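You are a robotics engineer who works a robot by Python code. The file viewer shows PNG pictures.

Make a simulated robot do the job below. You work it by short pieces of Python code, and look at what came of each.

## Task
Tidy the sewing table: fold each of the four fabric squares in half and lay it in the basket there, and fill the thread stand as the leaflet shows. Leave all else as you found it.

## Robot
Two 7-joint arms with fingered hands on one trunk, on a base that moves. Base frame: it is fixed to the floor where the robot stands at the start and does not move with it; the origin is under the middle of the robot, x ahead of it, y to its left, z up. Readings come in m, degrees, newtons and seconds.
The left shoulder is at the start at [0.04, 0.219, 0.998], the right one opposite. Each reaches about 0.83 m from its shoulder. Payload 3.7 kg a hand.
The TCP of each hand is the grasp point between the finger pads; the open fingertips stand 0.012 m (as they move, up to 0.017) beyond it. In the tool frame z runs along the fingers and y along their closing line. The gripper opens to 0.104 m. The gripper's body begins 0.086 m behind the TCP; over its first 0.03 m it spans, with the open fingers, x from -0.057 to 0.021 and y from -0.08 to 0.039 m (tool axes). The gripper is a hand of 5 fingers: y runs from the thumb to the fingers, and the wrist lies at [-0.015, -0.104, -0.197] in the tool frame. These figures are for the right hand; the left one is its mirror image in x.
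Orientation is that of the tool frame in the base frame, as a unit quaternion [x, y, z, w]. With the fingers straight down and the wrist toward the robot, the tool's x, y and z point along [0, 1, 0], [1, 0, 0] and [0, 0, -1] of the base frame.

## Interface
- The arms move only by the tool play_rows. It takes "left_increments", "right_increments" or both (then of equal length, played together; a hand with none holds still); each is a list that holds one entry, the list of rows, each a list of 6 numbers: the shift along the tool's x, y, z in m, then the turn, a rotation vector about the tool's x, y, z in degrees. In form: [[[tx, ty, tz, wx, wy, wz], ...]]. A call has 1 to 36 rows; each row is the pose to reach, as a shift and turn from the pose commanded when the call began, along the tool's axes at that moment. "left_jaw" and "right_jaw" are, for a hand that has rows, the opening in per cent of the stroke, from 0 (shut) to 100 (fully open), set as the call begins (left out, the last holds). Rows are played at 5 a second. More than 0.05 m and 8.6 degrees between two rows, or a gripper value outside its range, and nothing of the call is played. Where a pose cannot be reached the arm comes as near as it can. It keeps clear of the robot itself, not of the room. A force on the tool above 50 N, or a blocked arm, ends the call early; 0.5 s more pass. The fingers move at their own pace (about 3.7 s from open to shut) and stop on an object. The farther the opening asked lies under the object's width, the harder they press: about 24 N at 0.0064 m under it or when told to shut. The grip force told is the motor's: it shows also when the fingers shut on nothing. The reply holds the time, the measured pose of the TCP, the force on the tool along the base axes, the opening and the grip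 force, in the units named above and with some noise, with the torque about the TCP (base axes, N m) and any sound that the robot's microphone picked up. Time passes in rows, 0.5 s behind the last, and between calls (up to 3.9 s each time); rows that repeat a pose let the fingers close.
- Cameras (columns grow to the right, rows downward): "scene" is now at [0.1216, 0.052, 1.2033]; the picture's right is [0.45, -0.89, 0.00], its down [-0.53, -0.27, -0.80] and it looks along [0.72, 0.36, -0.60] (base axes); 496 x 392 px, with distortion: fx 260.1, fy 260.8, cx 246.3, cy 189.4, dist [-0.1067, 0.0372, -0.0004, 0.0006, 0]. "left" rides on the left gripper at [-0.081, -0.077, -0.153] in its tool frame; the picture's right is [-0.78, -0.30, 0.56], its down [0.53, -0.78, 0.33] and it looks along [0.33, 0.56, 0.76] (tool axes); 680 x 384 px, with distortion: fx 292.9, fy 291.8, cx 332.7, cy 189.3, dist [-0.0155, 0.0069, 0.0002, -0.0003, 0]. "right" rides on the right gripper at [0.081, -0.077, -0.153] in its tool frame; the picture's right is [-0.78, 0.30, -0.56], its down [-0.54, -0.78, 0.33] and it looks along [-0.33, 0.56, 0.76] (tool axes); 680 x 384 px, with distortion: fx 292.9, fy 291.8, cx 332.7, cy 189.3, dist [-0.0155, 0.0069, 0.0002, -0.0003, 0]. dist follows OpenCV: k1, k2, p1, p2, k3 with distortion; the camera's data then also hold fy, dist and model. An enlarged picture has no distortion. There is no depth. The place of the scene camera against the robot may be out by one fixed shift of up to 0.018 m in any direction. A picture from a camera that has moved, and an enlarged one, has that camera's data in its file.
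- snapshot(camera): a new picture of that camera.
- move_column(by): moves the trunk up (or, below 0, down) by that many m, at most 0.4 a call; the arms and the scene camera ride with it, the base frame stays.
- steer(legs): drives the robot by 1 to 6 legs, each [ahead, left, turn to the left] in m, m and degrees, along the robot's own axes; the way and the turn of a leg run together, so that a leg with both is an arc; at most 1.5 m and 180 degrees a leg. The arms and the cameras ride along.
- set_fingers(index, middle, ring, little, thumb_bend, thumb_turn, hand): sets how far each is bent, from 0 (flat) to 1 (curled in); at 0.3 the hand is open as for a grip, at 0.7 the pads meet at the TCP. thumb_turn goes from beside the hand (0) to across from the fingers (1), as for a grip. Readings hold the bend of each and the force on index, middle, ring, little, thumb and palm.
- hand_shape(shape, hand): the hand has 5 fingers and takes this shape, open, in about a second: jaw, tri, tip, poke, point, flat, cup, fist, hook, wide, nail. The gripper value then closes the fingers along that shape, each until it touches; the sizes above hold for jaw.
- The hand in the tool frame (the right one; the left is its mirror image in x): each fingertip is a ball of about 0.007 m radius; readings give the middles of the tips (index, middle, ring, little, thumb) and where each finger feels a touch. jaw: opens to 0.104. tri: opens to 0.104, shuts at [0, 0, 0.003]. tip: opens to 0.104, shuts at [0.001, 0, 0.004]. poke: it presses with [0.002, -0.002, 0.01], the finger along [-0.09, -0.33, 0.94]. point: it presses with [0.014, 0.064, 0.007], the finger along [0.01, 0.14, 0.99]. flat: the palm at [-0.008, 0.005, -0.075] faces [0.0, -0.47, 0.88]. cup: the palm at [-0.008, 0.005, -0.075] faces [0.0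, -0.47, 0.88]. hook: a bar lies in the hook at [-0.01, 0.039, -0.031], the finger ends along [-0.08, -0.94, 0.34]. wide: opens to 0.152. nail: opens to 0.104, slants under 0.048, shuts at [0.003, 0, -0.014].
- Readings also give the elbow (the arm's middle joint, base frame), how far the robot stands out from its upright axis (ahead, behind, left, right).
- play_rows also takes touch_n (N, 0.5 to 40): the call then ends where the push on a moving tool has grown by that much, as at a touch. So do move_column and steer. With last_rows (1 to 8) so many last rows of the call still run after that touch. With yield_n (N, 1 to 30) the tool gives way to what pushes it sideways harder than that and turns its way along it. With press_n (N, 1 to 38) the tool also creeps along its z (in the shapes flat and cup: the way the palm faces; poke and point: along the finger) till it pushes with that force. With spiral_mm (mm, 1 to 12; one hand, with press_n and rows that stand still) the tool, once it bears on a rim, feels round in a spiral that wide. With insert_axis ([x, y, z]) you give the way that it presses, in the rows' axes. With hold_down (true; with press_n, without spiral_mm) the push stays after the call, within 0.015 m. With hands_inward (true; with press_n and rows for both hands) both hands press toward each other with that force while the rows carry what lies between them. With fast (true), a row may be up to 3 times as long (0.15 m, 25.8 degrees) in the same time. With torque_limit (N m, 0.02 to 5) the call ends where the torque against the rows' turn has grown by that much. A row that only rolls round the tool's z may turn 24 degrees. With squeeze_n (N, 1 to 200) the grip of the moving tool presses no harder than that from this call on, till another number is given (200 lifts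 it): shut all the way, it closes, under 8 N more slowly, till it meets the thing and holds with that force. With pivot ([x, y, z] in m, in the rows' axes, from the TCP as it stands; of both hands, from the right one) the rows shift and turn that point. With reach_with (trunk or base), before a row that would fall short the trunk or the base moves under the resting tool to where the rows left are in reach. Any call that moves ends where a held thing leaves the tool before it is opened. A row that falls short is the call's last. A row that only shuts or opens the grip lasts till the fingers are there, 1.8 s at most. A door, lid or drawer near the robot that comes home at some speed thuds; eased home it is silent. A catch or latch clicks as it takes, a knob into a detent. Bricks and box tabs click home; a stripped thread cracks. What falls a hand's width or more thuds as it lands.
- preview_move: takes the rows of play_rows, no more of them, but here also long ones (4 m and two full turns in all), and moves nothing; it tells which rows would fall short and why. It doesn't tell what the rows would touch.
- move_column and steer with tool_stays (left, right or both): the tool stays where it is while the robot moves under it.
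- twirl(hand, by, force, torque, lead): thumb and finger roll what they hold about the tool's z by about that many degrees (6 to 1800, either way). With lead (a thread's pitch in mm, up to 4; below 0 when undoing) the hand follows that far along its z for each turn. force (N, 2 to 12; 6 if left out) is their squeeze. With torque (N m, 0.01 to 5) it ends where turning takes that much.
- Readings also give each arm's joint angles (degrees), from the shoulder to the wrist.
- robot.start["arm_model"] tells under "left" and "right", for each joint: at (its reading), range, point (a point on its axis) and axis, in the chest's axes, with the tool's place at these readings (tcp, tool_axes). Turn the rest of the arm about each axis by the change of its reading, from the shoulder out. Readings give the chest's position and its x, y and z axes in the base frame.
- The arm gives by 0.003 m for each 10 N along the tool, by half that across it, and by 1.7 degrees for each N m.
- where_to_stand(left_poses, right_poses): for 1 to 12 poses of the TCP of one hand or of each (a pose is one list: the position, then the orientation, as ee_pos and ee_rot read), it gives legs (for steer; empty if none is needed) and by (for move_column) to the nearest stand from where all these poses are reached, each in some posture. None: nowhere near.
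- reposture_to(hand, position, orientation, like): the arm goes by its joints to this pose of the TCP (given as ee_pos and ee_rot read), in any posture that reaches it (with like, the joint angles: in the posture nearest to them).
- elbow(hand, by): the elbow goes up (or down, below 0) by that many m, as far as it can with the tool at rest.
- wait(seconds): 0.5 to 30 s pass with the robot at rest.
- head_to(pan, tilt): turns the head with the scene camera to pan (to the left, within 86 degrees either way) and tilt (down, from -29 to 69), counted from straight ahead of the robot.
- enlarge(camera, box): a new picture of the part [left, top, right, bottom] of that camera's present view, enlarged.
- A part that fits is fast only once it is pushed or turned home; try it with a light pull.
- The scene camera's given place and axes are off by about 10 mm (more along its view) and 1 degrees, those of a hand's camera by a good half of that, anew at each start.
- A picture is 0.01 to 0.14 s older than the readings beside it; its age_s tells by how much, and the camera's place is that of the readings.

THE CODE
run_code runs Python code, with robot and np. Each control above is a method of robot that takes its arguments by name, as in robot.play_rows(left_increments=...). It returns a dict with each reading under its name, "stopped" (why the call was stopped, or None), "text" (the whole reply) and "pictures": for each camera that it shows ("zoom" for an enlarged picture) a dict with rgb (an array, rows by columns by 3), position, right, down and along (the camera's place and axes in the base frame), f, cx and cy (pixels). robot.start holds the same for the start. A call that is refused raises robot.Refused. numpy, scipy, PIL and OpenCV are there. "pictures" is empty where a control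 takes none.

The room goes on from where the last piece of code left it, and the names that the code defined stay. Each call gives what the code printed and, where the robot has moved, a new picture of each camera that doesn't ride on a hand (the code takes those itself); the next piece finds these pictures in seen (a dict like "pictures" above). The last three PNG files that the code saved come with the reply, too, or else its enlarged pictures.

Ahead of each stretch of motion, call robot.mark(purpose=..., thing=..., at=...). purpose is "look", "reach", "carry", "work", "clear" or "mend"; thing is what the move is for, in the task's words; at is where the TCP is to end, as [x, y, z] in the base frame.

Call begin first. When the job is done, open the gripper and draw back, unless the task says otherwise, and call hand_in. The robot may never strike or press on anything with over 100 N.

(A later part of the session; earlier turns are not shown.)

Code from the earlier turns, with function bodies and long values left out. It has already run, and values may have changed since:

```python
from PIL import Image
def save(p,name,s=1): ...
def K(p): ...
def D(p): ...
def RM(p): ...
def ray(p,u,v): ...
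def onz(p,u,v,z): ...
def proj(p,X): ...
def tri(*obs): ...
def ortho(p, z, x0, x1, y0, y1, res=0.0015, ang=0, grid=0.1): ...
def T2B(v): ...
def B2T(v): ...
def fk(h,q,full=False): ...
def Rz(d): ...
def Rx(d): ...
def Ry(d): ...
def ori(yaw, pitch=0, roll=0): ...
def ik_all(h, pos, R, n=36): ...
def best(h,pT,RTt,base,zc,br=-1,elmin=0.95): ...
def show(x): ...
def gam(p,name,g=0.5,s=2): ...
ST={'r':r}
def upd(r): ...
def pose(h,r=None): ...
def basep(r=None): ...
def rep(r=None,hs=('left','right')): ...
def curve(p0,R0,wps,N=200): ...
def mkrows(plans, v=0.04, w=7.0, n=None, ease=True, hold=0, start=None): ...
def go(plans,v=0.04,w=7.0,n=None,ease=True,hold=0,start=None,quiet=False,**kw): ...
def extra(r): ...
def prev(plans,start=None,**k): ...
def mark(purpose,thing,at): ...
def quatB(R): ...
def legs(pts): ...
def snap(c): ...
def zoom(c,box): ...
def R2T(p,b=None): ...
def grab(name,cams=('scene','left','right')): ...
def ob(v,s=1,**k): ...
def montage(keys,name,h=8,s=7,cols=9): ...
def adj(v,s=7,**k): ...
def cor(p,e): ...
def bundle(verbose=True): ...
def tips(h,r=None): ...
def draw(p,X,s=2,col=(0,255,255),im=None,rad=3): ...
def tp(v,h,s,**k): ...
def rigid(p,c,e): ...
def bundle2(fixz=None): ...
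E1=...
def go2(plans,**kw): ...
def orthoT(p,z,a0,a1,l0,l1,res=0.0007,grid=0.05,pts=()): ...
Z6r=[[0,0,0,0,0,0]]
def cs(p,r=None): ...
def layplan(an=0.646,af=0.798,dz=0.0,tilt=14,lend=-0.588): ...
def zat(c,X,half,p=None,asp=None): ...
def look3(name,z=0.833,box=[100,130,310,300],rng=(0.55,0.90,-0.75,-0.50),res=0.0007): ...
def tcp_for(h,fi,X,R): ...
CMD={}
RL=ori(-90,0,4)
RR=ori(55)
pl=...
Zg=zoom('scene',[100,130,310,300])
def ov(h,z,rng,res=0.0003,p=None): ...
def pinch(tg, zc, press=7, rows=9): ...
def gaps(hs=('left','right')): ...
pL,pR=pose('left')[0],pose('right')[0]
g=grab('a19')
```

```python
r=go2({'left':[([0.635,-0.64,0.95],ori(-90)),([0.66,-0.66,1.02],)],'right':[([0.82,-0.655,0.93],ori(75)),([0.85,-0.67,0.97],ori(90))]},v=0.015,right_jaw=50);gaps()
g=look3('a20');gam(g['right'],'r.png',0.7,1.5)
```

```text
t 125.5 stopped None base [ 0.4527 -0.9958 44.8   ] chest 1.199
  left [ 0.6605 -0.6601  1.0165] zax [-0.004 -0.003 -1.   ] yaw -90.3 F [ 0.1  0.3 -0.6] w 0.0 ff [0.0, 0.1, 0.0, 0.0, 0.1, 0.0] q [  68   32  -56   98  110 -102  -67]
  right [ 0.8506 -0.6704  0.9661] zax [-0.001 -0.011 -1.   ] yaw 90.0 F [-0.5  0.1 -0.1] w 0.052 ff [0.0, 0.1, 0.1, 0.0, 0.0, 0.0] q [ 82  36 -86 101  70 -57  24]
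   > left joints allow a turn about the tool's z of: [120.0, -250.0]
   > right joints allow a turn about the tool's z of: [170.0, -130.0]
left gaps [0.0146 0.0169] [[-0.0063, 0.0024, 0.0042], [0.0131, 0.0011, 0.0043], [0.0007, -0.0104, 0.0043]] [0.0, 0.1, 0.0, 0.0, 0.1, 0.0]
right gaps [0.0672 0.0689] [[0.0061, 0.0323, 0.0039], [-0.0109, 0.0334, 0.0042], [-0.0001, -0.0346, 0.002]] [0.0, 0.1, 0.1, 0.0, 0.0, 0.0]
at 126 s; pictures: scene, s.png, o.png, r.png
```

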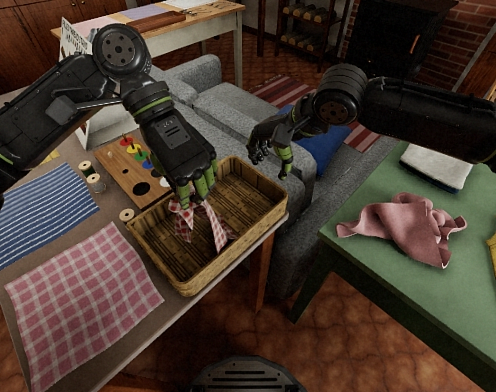

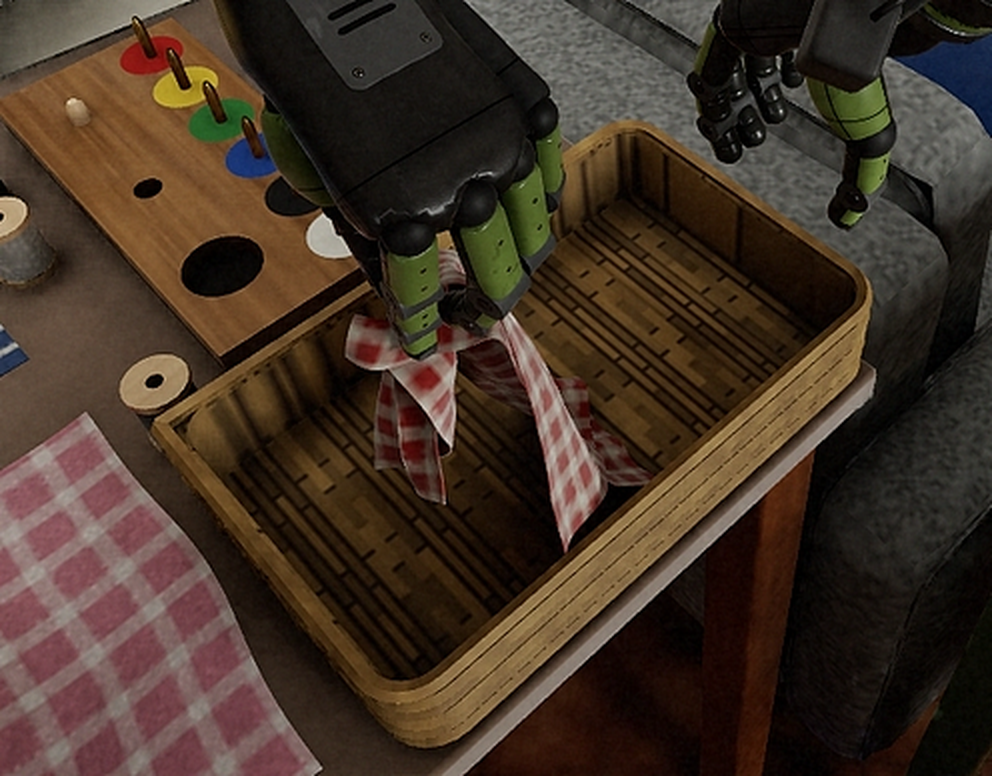

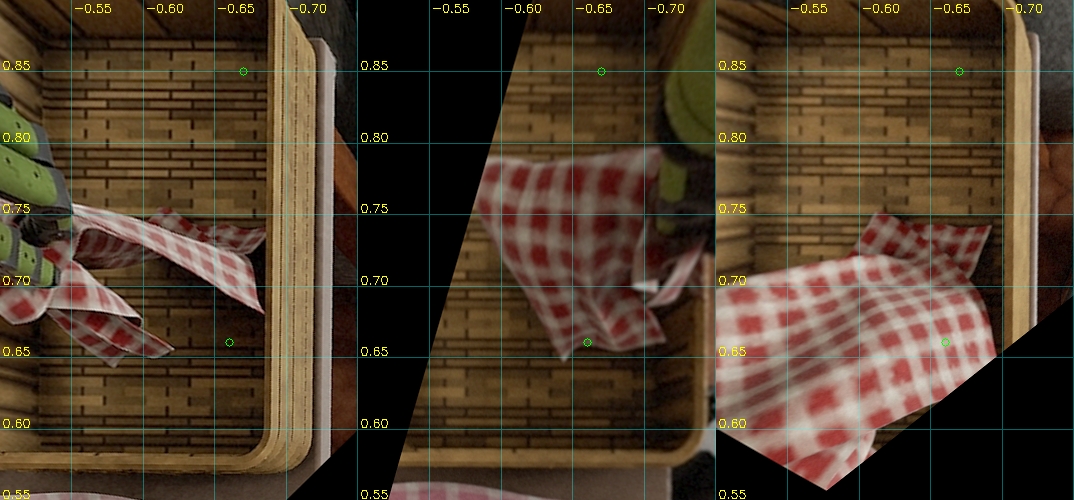

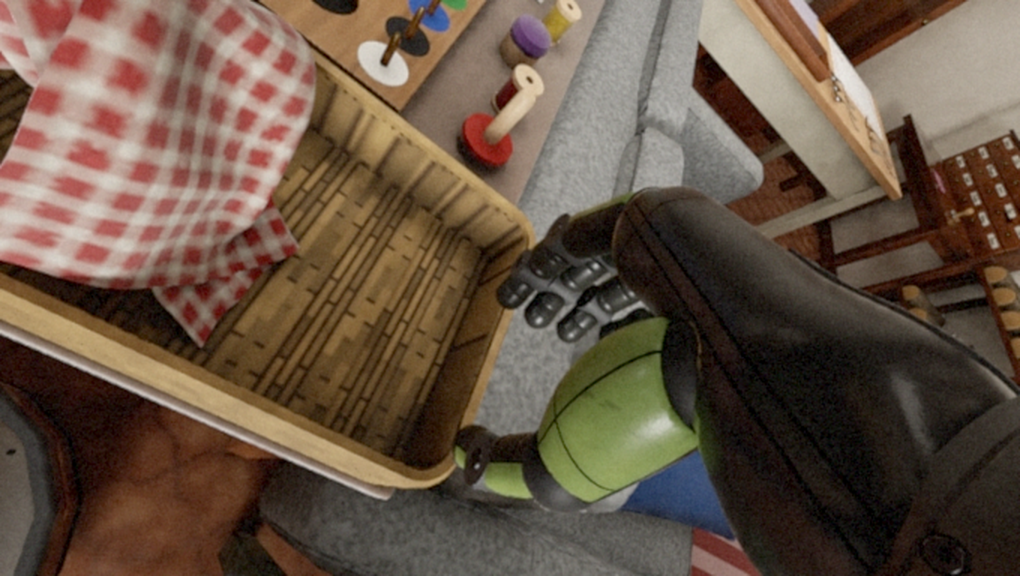

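```python
print(ST['r']['left_bend'],ST['r']['right_bend'])
gam(zoom('scene',[150,170,250,270]),'s0.png',0.7,2)
r=upd(robot.set_fingers(middle=0.55,ring=0.55,little=0.55,hand='left'));print(r['text']);gaps(('left',))
gam(zoom('scene',[130,150,280,290]),'s.png',0.7,2);gam(snap('left'),'l.png',0.7,1.5)
```

```text
[0.7, 0.71, 0.72, 0.72, 0.7, 1.0] [0.5, 0.5, 0.5, 0.5, 0.5, 1.0]
t: 126.8
left_ee_pos: [0.9257, 0.1222, 1.0165]
left_ee_rot: [0.898, 0.44, -0.001, 0.002]
left_wrist_force: [-0.1, 0.1, -0.3]
left_mean force: [-0.13, 0.16, -0.45]
left_moment: [-0.04, -0.04, -0.01]
left_width: 0.0072
left_finger_force: 0.0
left_shape: fingers
left_bend: [0.72, 0.55, 0.57, 0.56, 0.75, 1.0]
left_finger forces: [0.0, 0.0, 0.1, 0.0, 0.1, 0.1]
left_fingertips: [[-0.0052, -0.005, 0.0009], [0.0107, 0.0257, 0.0044], [0.0267, 0.0233, 0.0004], [0.0442, 0.0284, -0.0115], [0.005, 0.0134, -0.0062]]
left_joint angles: [68.2, 31.7, -56.4, 97.6, 110.1, -101.5, -66.8]
left_elbow: [0.6582, 0.005, 1.107]
right_ee_pos: [1.0495, 0.2665, 0.966]
right_ee_rot: [-0.442, 0.897, -0.005, 0.002]
right_wrist_force: [-0.4, -0.1, 0.0]
right_mean force: [-0.38, -0.17, -0.08]
right_moment: [0.01, -0.05, -0.02]
right_width: 0.052
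right_finger_force: 0.0
right_shape: jaw
right_bend: [0.5, 0.5, 0.5, 0.5, 0.5, 1.0]
right_finger forces: [0.0, 0.1, 0.0, 0.0, 0.0, 0.1]
right_fingertips: [[0.0061, 0.0323, 0.0039], [-0.0109, 0.0334, 0.0042], [-0.0283, 0.0336, 0.0002], [-0.0419, 0.0362, -0.0122], [-0.0001, -0.0346, 0.002]]
right_joint angles: [82.0, 36.0, -85.6, 101.2, 69.6, -57.0, 23.7]
right_elbow: [1.4131, 0.1041, 1.164]
trunk travel left (down, up): [-0.436, 0.036]
robot x, y, heading: [1.0656, -0.2471, 97.3]
stands out: [0.58, 0.32, 0.45, 0.46]
chest position: [1.0647, -0.2451, 1.199]
chest axes: [[-0.1267, 0.9919, -0.0029], [-0.9919, -0.1267, 0.0], [-0.0004, 0.0029, 1.0]]
head pan, tilt: [-0.1, 50.0]
left gaps [0.0222 0.0172] [[-0.0052, -0.005, 0.0009], [0.0107, 0.0257, 0.0044], [0.005, 0.0134, -0.0062]] [0.0, 0.0, 0.1, 0.0, 0.1, 0.1]
at 127 s; pictures: scene, s0.png, s.png, l.png
```

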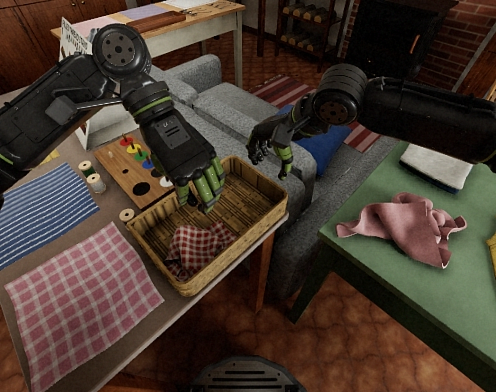

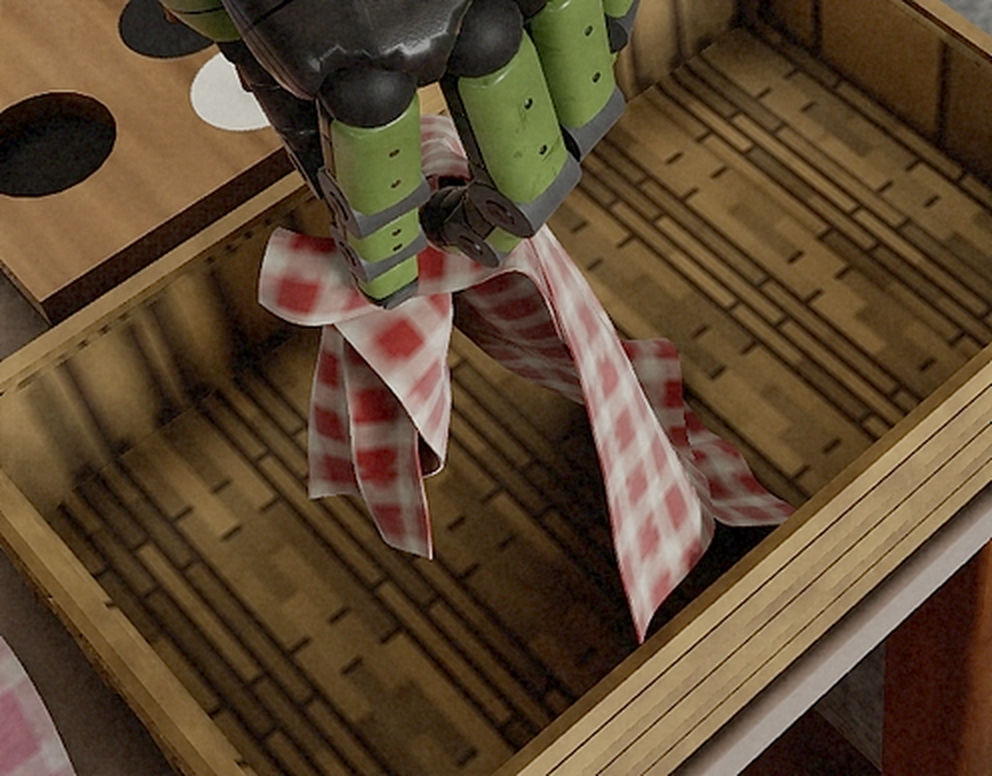

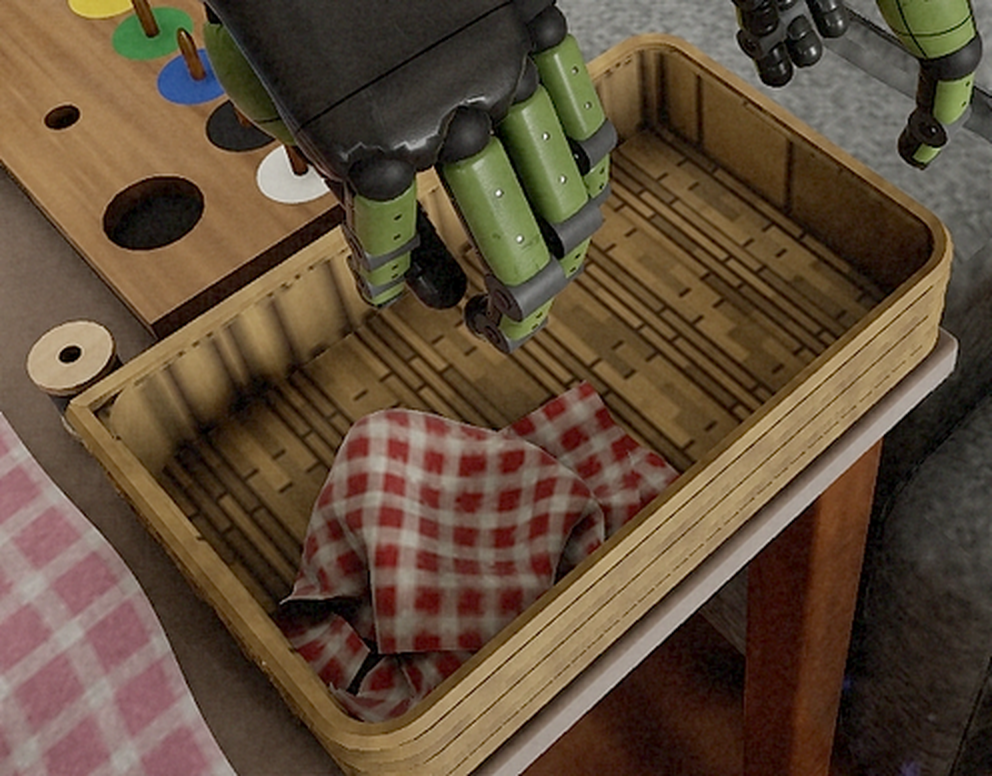

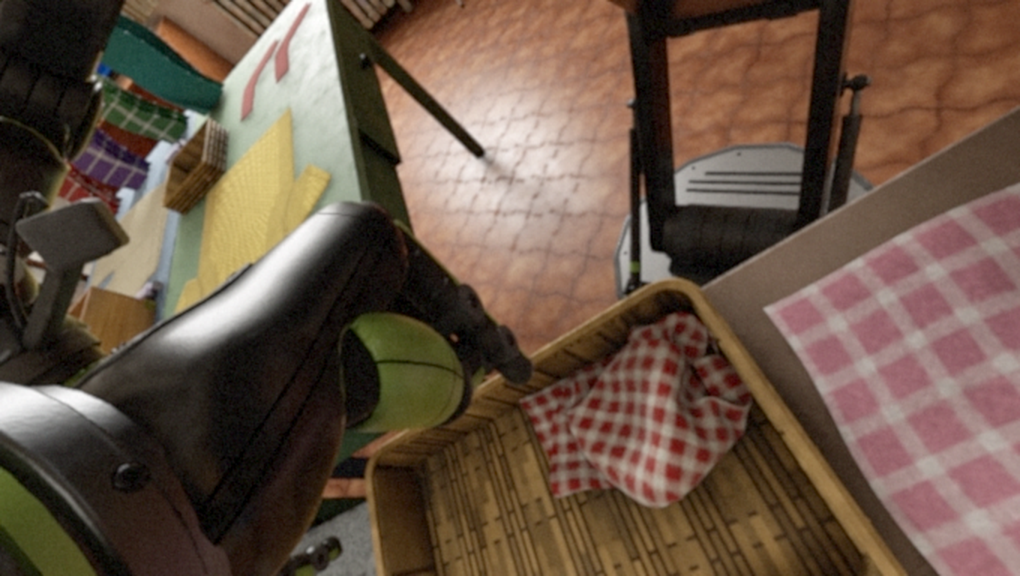

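```python
mark('mend','red checked fabric square',[0.73,-0.655,0.843])
r=go2({'left':[([0.57,-0.62,1.03],ori(-90))],'right':[([0.75,-0.655,0.92],ori(90))]},v=0.025,left_jaw=50,right_jaw=38)
g=grab('a21')
Image.fromarray(np.hstack([ov('right',0.833,(0.62,0.80,-0.72,-0.56)),ov('left',0.833,(0.62,0.80,-0.72,-0.56))])).save('o.png');gam(g['right'],'r.png',0.7,1.5)
```

```text
t 129.4 stopped None base [ 0.4527 -0.9958 44.8   ] chest 1.1982
  left [ 0.57   -0.6195  1.026 ] zax [-0.004 -0.    -1.   ] yaw -90.3 F [ 0.4 -0.1 -0.4] w 0.052 ff [0.1, 0.1, 0.1, 0.0, 0.0, 0.1] q [  67   49  -55  107  118 -103  -72]
  right [ 0.7506 -0.6562  0.9166] zax [-0.001 -0.011 -1.   ] yaw 90.0 F [-0.6  0.4  0. ] w 0.0384 ff [0.0, 0.0, 0.1, 0.0, 0.0, 0.0] q [ 77  26 -90 107  53 -60  44]
   > left joints allow a turn about the tool's z of: [120.0, -100.0]
   > right joints allow a turn about the tool's z of: [80.0, -180.0]
at 129 s; pictures: scene, o.png, r.png
```

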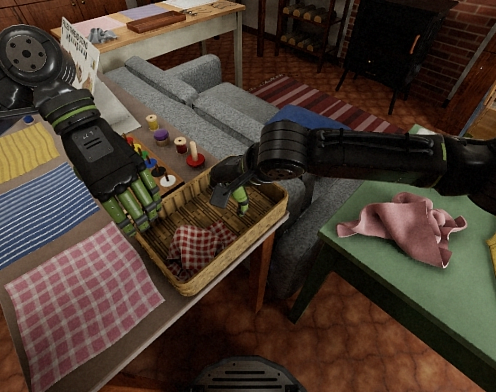

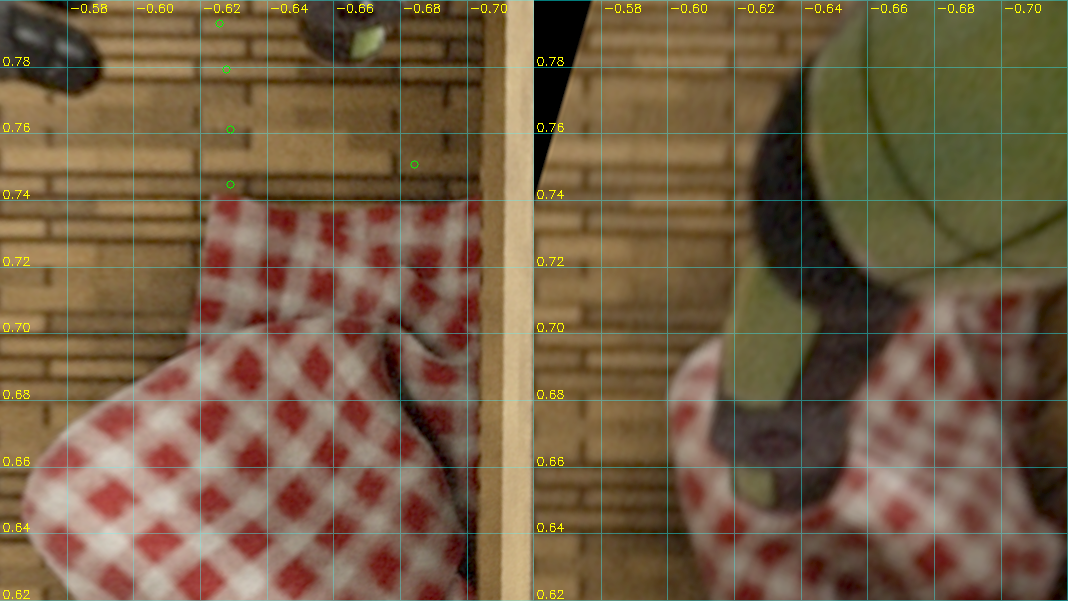

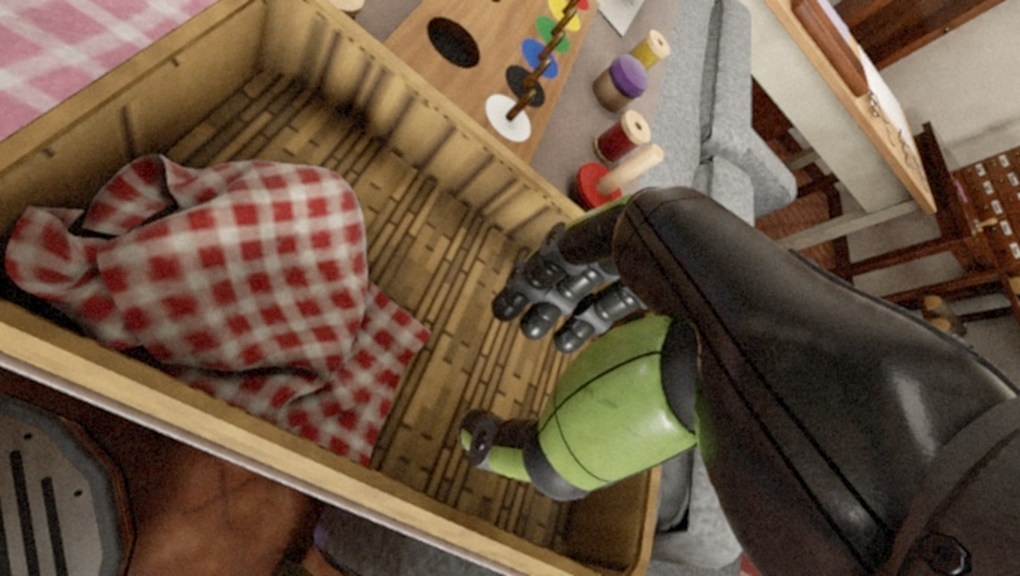

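```python
r=go2({'right':[([0.724,-0.653,0.87],ori(90))]},v=0.02,quiet=True)
r=pinch({'right':(0.721,-0.653)},0.8425)
pR=pose('right')[0]
r=go2({'right':[(pR+[0,0,0.05],ori(90))]},v=0.012);gaps(('right',))
gam(snap('right'),'r.png',0.7,1.5)
```

```text
t 134.2 stopped None base [ 0.4527 -0.9959 44.8   ] chest 1.1984
  right [ 0.7208 -0.6516  0.8419] zax [-0.001 -0.002 -1.   ] yaw 90.1 F [-0.7 -0.8  7.2] w 0.0392 ff [0.0, 0.0, 0.0, 0.0, 0.1, 0.0] q [ 68  21 -95 103  40 -55  49]
[array([ 0.1529, -0.0843, -0.02  ])]
t 138.3 stopped None base [ 0.4527 -0.9958 44.8   ] chest 1.1984
  right [ 0.7211 -0.6517  0.8437] zax [-0.002 -0.008 -1.   ] yaw 90.0 F [-0.4 -0.9  6.6] w 0.0 ff [0.1, 0.1, 0.0, 0.0, 0.0, 0.0] q [ 68  21 -94 103  41 -56  48]
right gaps [0.0142 0.015 ] [[0.0058, 0.0057, 0.0048], [-0.0117, 0.0026, 0.003], [-0.0003, -0.0071, 0.0042]] [0.1, 0.1, 0.0, 0.0, 0.0, 0.0]
t 140.2 stopped None base [ 0.4527 -0.9958 44.8   ] chest 1.1985
  right [ 0.7216 -0.6527  0.8906] zax [-0.001 -0.002 -1.   ] yaw 90.0 F [-0.3  0.5  0.1] w 0.0 ff [0.1, 0.1, 0.1, 0.0, 0.0, 0.1] q [ 73  22 -91 107  46 -60  48]
   > right joints allow a turn about the tool's z of: [70.0, -190.0]
right gaps [0.0123 0.0137] [[0.0065, 0.0061, 0.0045], [-0.0117, 0.0026, 0.003], [0.0001, -0.0044, 0.0038]] [0.1, 0.1, 0.1, 0.0, 0.0, 0.1]
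at 141 s; pictures: scene, r.png
```

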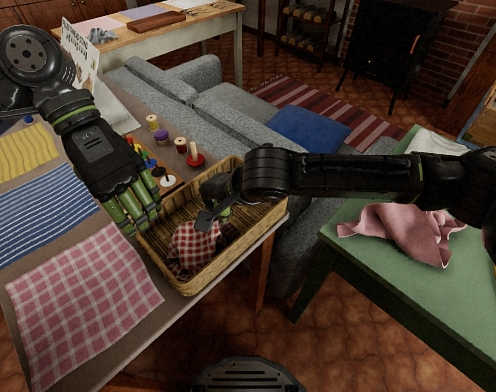

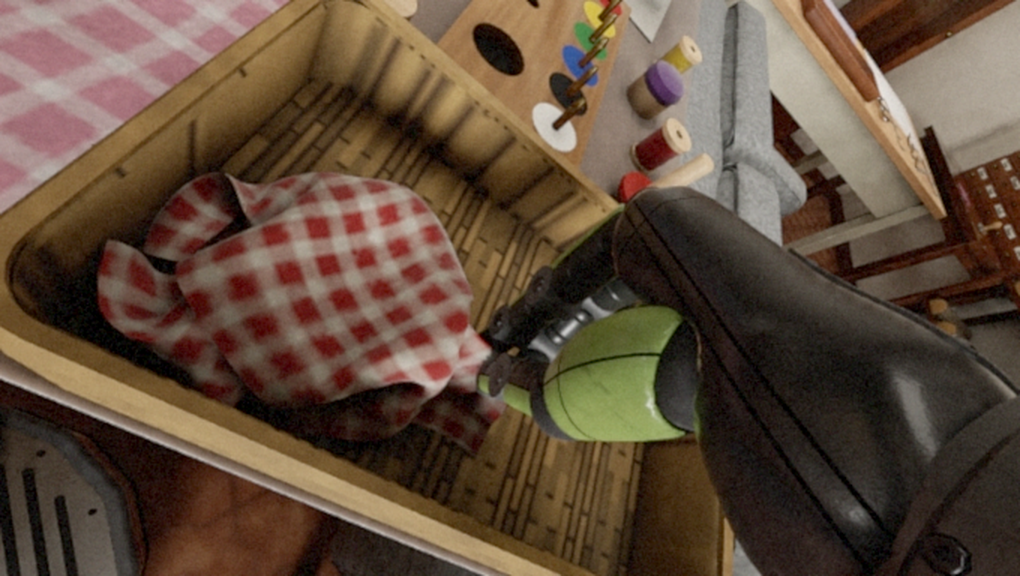

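```python
pl={'right':[([0.74,-0.64,1.05],ori(90)),([0.78,-0.64,1.20],ori(80,10))]}
prev(pl)
r=go2(pl,v=0.025);gaps(('right',))
g=grab('a22');gam(g['scene'],'s.png',0.8,2);gam(g['right'],'r.png',0.7,1.5);gam(g['left'],'l.png',0.7,1.5)
```

```text
every row is in reach
right fingertips at the last pose, as now bent (base frame): [[0.972, 0.228, 1.196], [0.988, 0.237, 1.197], [1.003, 0.247, 1.2], [1.013, 0.256, 1.212], [0.985, 0.225, 1.196]]
t 144.0 stopped None base [ 0.4527 -0.9958 44.8   ] chest 1.1985
  right [ 0.78   -0.6404  1.197 ] zax [ 0.032  0.172 -0.985] yaw 80.1 F [-0.3  0.1  0.1] w 0.0 ff [0.1, 0.0, 0.0, 0.1, 0.0, 0.1] q [102  26 -71 104  73 -77  46]
   > right joints allow a turn about the tool's z of: [140.0, -120.0]
right gaps [0.0123 0.0137] [[0.0065, 0.0061, 0.0045], [-0.0117, 0.0026, 0.003], [0.0001, -0.0044, 0.0038]] [0.1, 0.0, 0.0, 0.1, 0.0, 0.1]
at 145 s; pictures: scene, s.png, r.png, l.png
```

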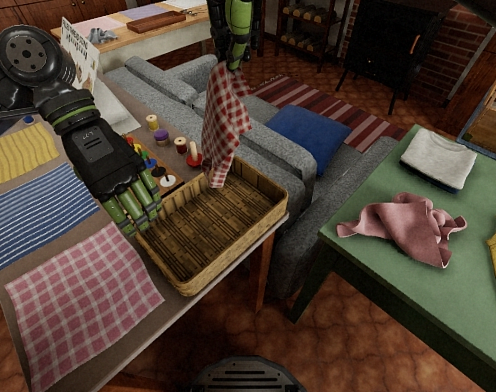

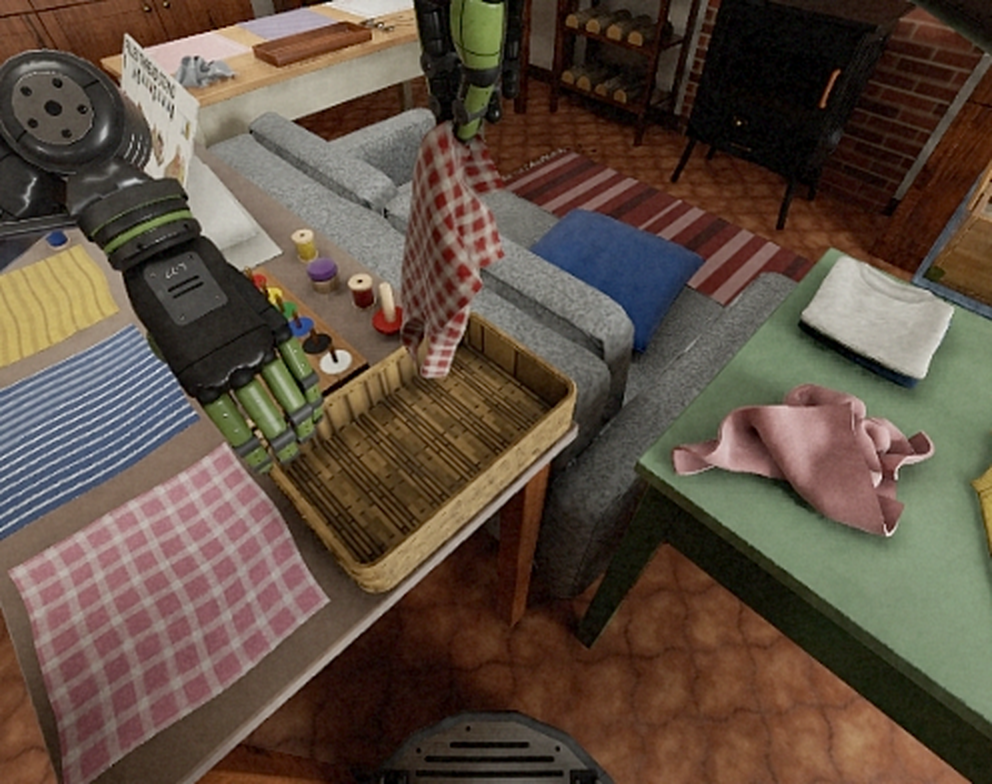

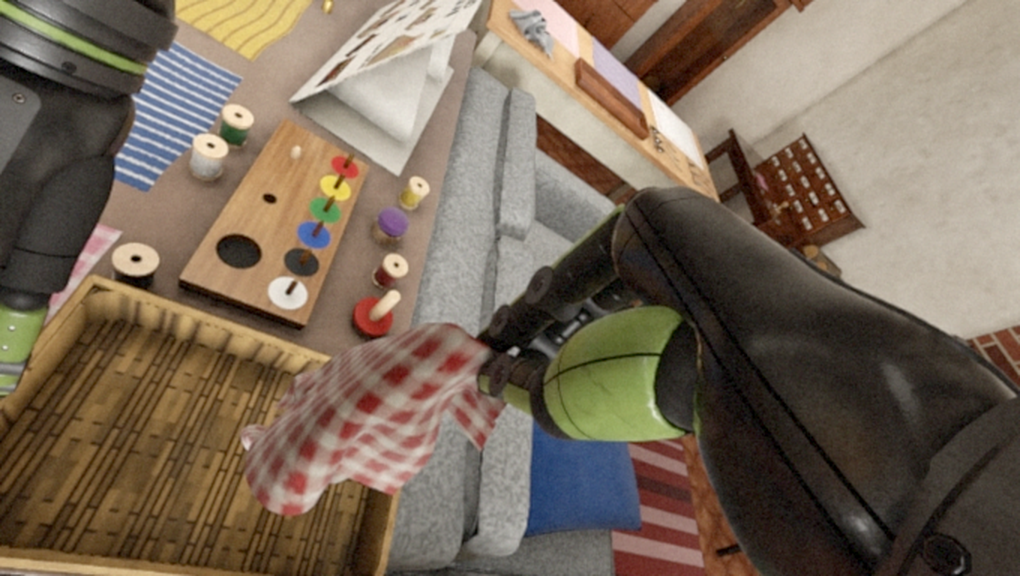

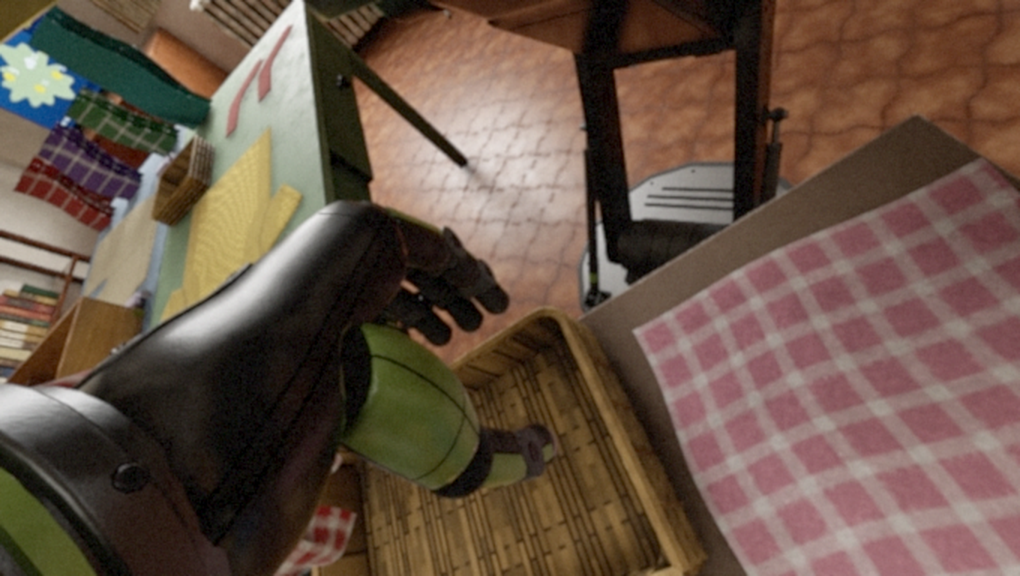

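```python
mark('mend','red checked fabric square',[0.62,0.36,0.86])
r=upd(robot.steer(legs=legs([(0.29,-1.015,45)]),tool_stays='both'));rep();gaps(('right',))
r=upd(robot.steer(legs=legs([(0.18,-1.025,45),(-0.035,-0.80,45),(0.0,0.0,45)])));rep();extra(r);gaps(('right',));CMD={}
g=grab('b0');gam(g['scene'],'s.png',0.8,2);gam(g['right'],'r.png',0.7,1.5)
```

```text
t 149.0 stopped None base [ 0.2934 -1.0139 45.1   ] chest 1.1986
  left [ 0.571  -0.6196  1.0258] zax [-0.007 -0.001 -1.   ] yaw -90.0 F [ 0.2 -0.2 -0.3] w 0.052 ff [0.0, 0.1, 0.1, 0.0, 0.1, 0.0] q [  77   20  -60   68  108 -107  -82]
  right [ 0.7811 -0.6394  1.1965] zax [ 0.032  0.172 -0.985] yaw 80.0 F [-0.5  0.1 -0.1] w 0.0 ff [0.1, 0.0, 0.1, 0.1, 0.0, 0.1] q [ 98  30 -69  78  80 -70  15]
right gaps [0.0123 0.0137] [[0.0065, 0.0061, 0.0045], [-0.0117, 0.0026, 0.003], [0.0001, -0.0044, 0.0038]] [0.1, 0.0, 0.1, 0.1, 0.0, 0.1]
t 156.3 stopped None base [-0.0338  0.0118 47.8   ] chest 1.1987
  left [0.2291 0.4187 1.0265] zax [-0.007 -0.001 -1.   ] yaw -87.2 F [ 0.4 -0.2 -0.4] w 0.052 ff [0.0, 0.0, 0.1, 0.0, 0.0, 0.0] q [  77   21  -60   69  108 -107  -82]
  right [0.4401 0.4079 1.1976] zax [ 0.024  0.174 -0.984] yaw 82.7 F [-0.3  0.1  0. ] w 0.0 ff [0.0, 0.0, 0.0, 0.0, 0.1, 0.0] q [ 98  30 -69  79  80 -70  15]
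right gaps [0.0123 0.0137] [[0.0065, 0.0061, 0.0045], [-0.0117, 0.0026, 0.003], [0.0001, -0.0044, 0.0038]] [0.0, 0.0, 0.0, 0.0, 0.1, 0.0]
at 157 s; pictures: scene, s.png, r.png
```

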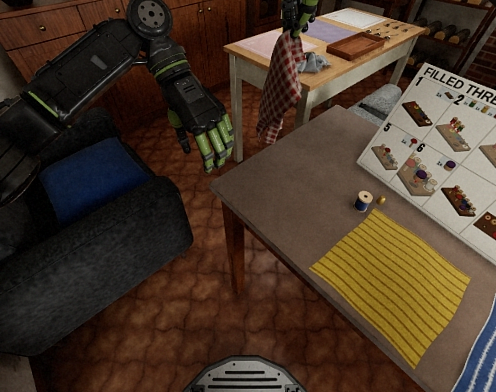

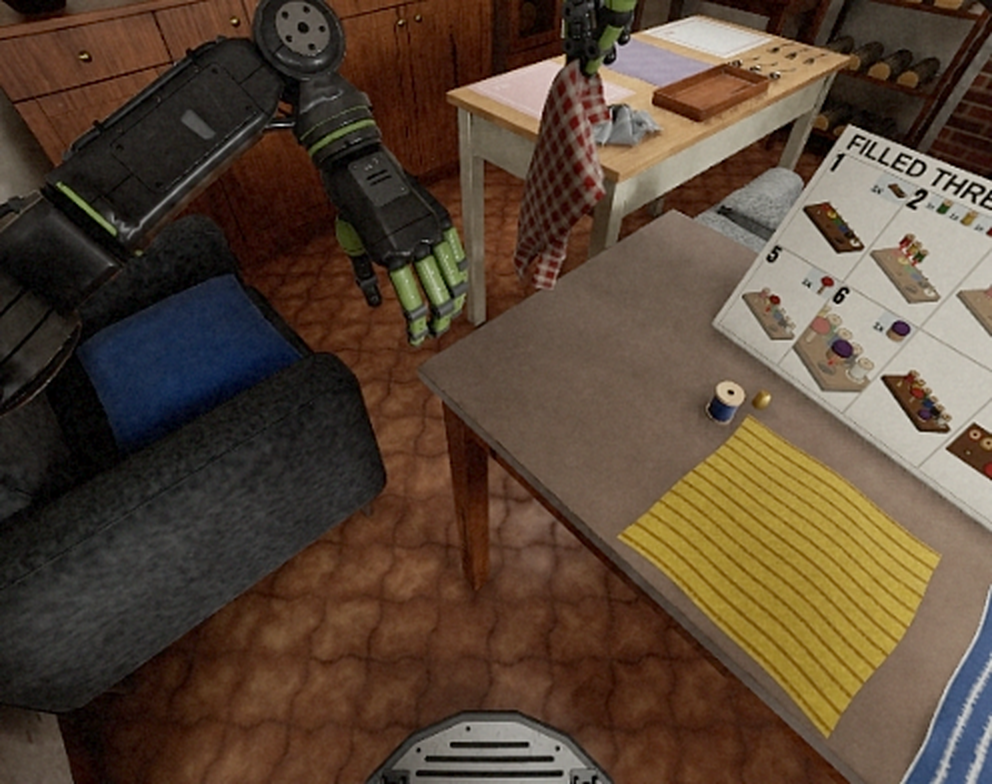

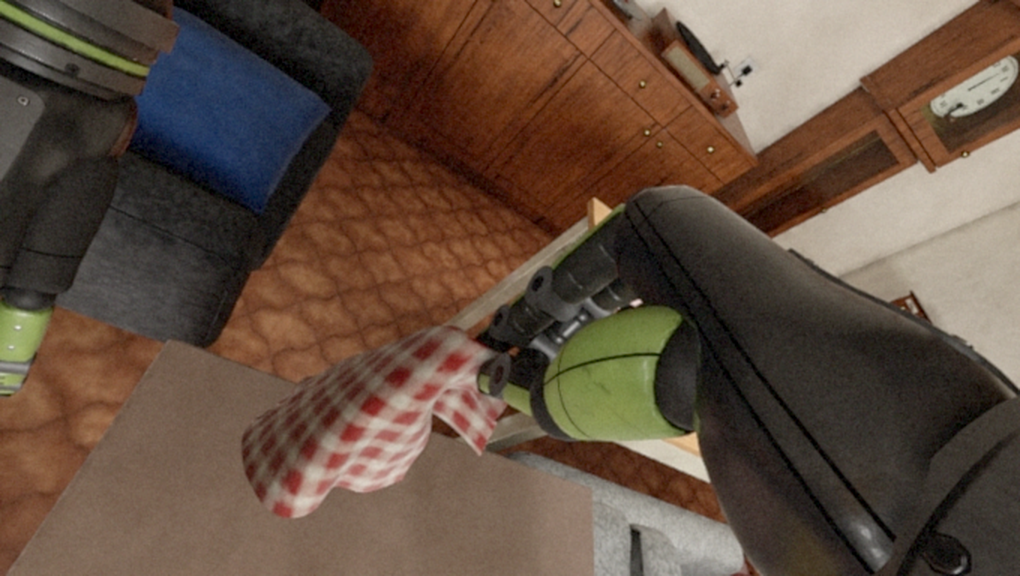

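```python
gam(zoom('scene',[210,20,370,150]),'h.png',0.7,2)
pl={'right':[([0.36,0.385,1.125],ori(85,5)),([0.385,0.38,1.06],ori(88,0)),([0.48,0.375,0.96],ori(90)),([0.60,0.37,0.865],ori(90))]}
prev(pl)
r=go2(pl,v=0.022);gaps(('right',))
def look4(name,z=0.826,box=[190,110,400,280],rng=(0.26,0.70,0.17,0.53),res=0.001):
    g=grab(name);Zg=zoom('scene',box);g['zoom']=Zg;gam(Zg,'s.png',0.8,2)
    ims=[orthoT(p,z,*rng,res=res,pts=[pose('left')[0],pose('right')[0]]) for p in (cs(Zg),cor(g['left'],E1['l']),cor(g['right'],E1['r']))]
    Image.fromarray((255*(np.hstack(ims)/255.)**0.75).astype('uint8')).save('o.png');return g
g=look4('b1')
```

```text
every row is in reach
right fingertips at the last pose, as now bent (base frame): [[0.061, 0.7, 0.859], [0.075, 0.711, 0.861], [0.087, 0.724, 0.865], [0.094, 0.736, 0.877], [0.074, 0.698, 0.861]]
t 164.4 stopped None base [-0.0339  0.0118 47.8   ] chest 1.1987
  right [0.5994 0.372  0.8646] zax [-0.001 -0.002 -1.   ] yaw 89.7 F [-0.7 -0.  -0.1] w 0.0 ff [0.0, 0.0, 0.0, 0.0, 0.1, 0.1] q [ 72  21 -68  28  95 -54 -47]
   > right joints allow a turn about the tool's z of: [100.0, 0.0]
right gaps [0.0123 0.0134] [[0.0065, 0.0061, 0.0045], [-0.0114, 0.0024, 0.0041], [0.0001, -0.0044, 0.0038]] [0.0, 0.0, 0.0, 0.0, 0.1, 0.1]
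at 165 s; pictures: scene, h.png, s.png, o.png
```

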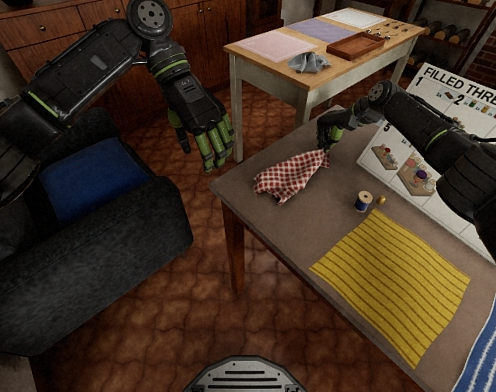

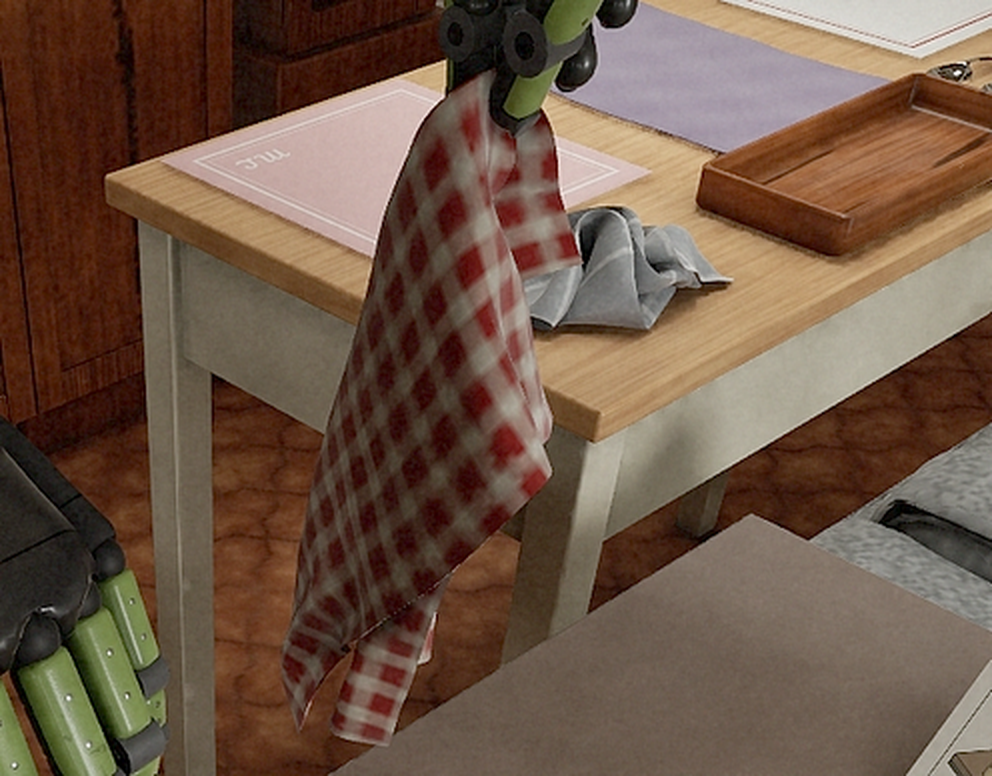

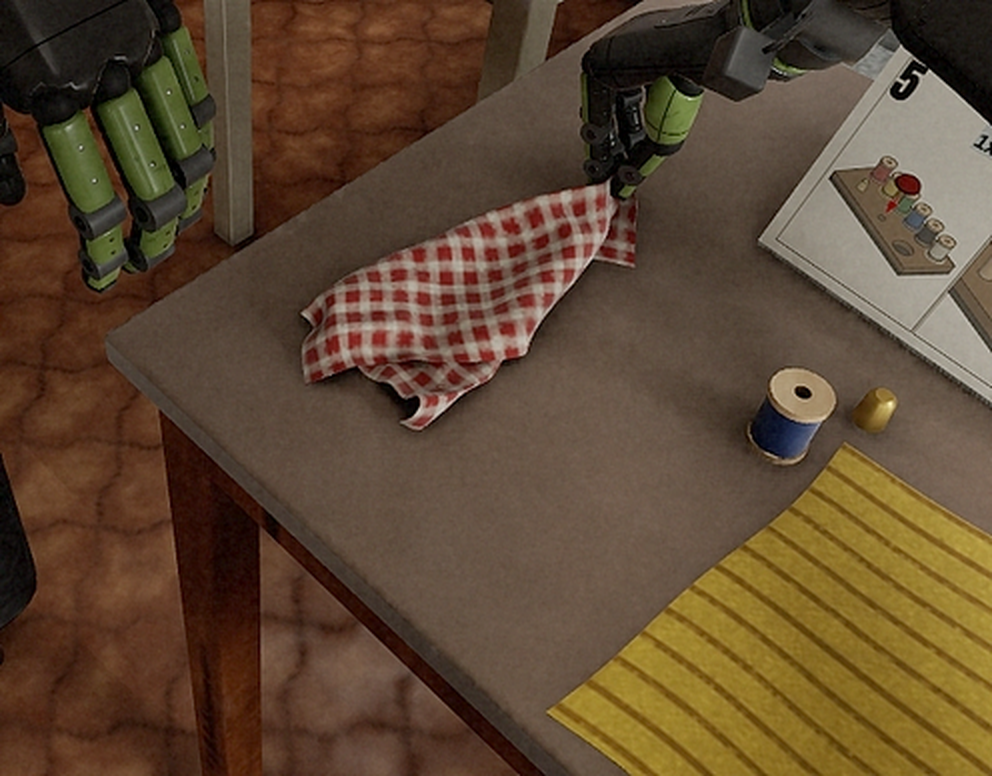

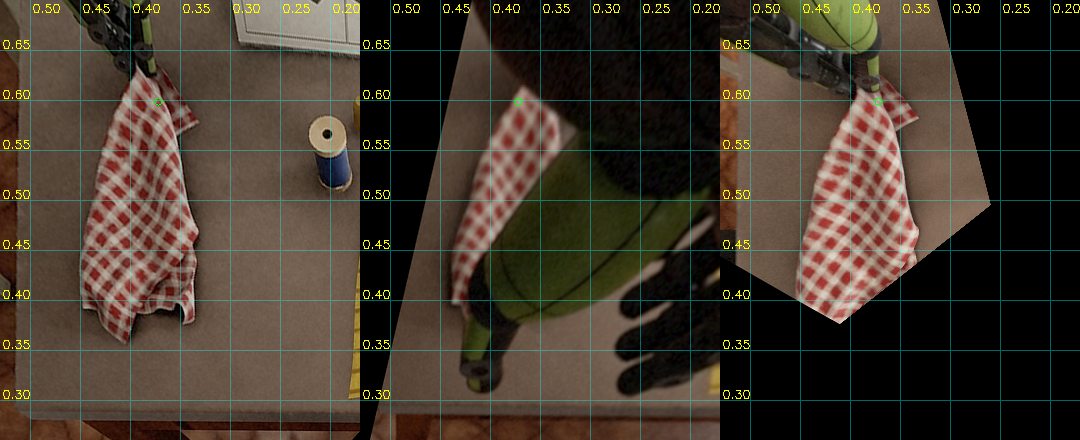

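```python
z1=zoom('scene',[245,155,315,215]);gam(z1,'s.png',0.7,2)
z2=zat('right',[0.48,0.37,0.83],130);gam(z2,'r.png',0.7,1.5)
z3=zat('left',[0.42,0.4,0.83],90);gam(z3,'l.png',0.7,1.5)
```

```text
at 165 s; pictures: s.png, r.png, l.png
```

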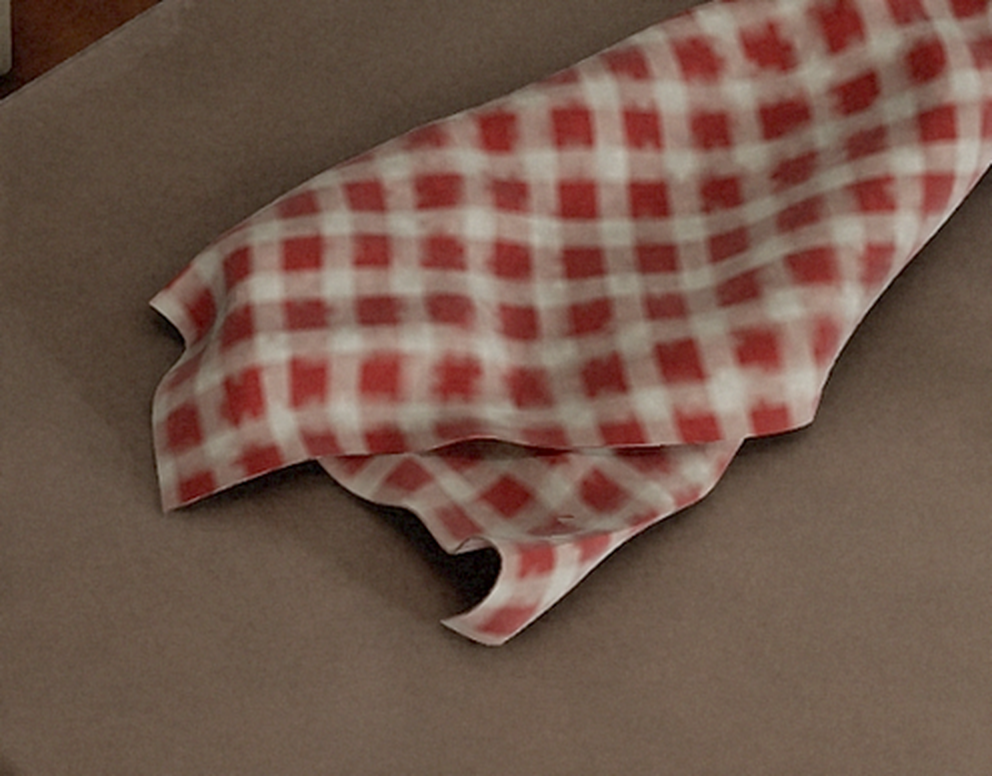

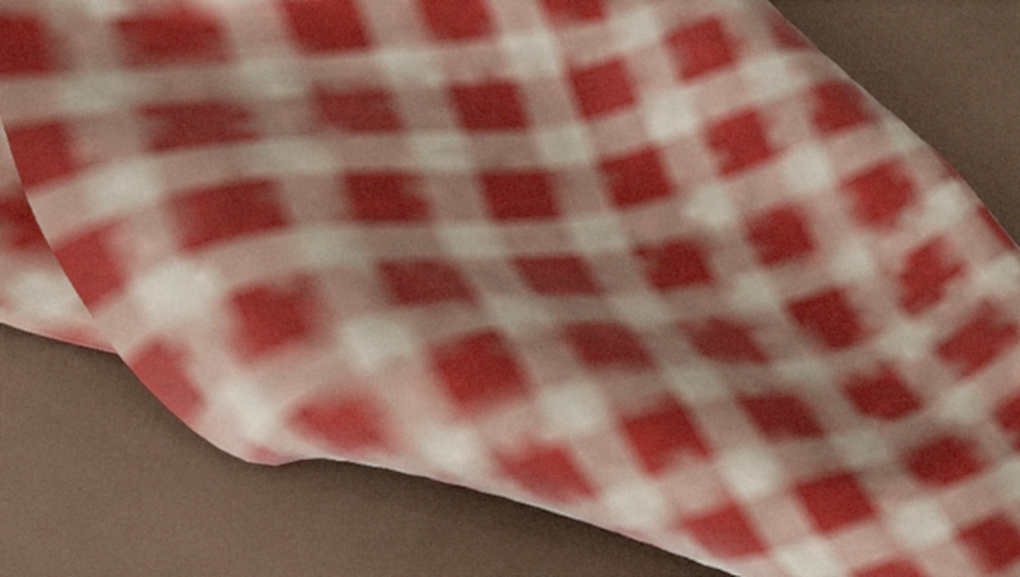

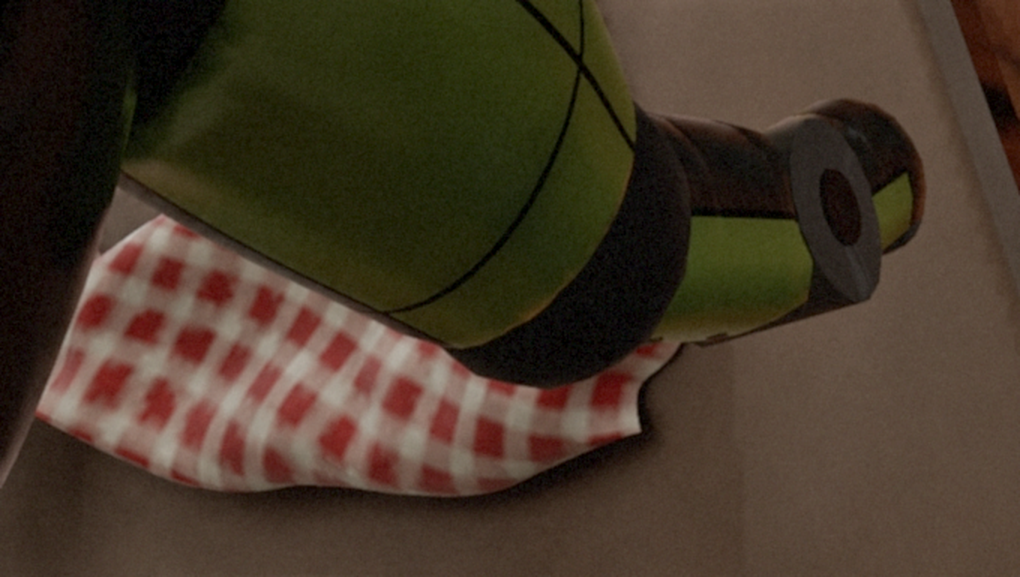

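```python
print([B2T(onz(cs(z1),u/2,v/2,0.826)) for u,v in [(443,622),(500,643),(165,510),(460,550)]])
pl={'left':[([0.33,0.37,0.94],ori(-90)),([0.388,0.345,0.875],ori(-90))]}
prev(pl)
r=go2(pl,v=0.03,left_jaw=35)
z1=zoom('scene',[235,145,335,225]);gam(z1,'s.png',0.7,2)
Image.fromarray(np.hstack([ov('left',0.826,(0.33,0.49,0.29,0.44)),ov('left',0.826,(0.33,0.49,0.29,0.44),p=cs(z1))])).save('o.png');gam(snap('left'),'l.png',0.7,1.5)
```

```text
[array([0.3764, 0.3471, 0.826 ]), array([0.3808, 0.3361, 0.826 ]), array([0.3557, 0.404 , 0.826 ]), array([0.3919, 0.3571, 0.826 ])]
left hand would fall short: row 6, 7, 8 (row 6: the arm is stretched; short by 0.015 m and 0.0 degrees; no clear posture reaches the last pose from here; it does with the base 0.1 m ahead and 0.0 to the left; it does with the tool turned by [30.0, 4.0, 0.0] degrees about the base axes; with reach_with the robot looks for a place from which the rows are in reach)
left fingertips at the last pose, as now bent (base frame): [[-0.016, 0.492, 0.871], [-0.005, 0.506, 0.871], [0.005, 0.519, 0.875], [0.016, 0.529, 0.887], [-0.066, 0.538, 0.872]]
t 167.2 stopped None base [-0.0339  0.0118 47.8   ] chest 1.1979
  left [0.36   0.3558 0.9083] zax [-0.001 -0.002 -1.   ] yaw -90.0 F [ 0.5  0.1 -0.1] w 0.0352 ff [0.1, 0.1, 0.1, 0.0, 0.0, 0.0] q [  81  -20  -74    2  104  -98 -116]
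   > left hand out of reach, approached as far as the arm can: row 8 (row 8: joint 4 at its end (1 is at the shoulder); short by 0.022 m and 0.0 degrees)
   > left joints allow a turn about the tool's z of: [0.0, 0.0]
at 168 s; pictures: scene, s.png, o.png, l.png
```

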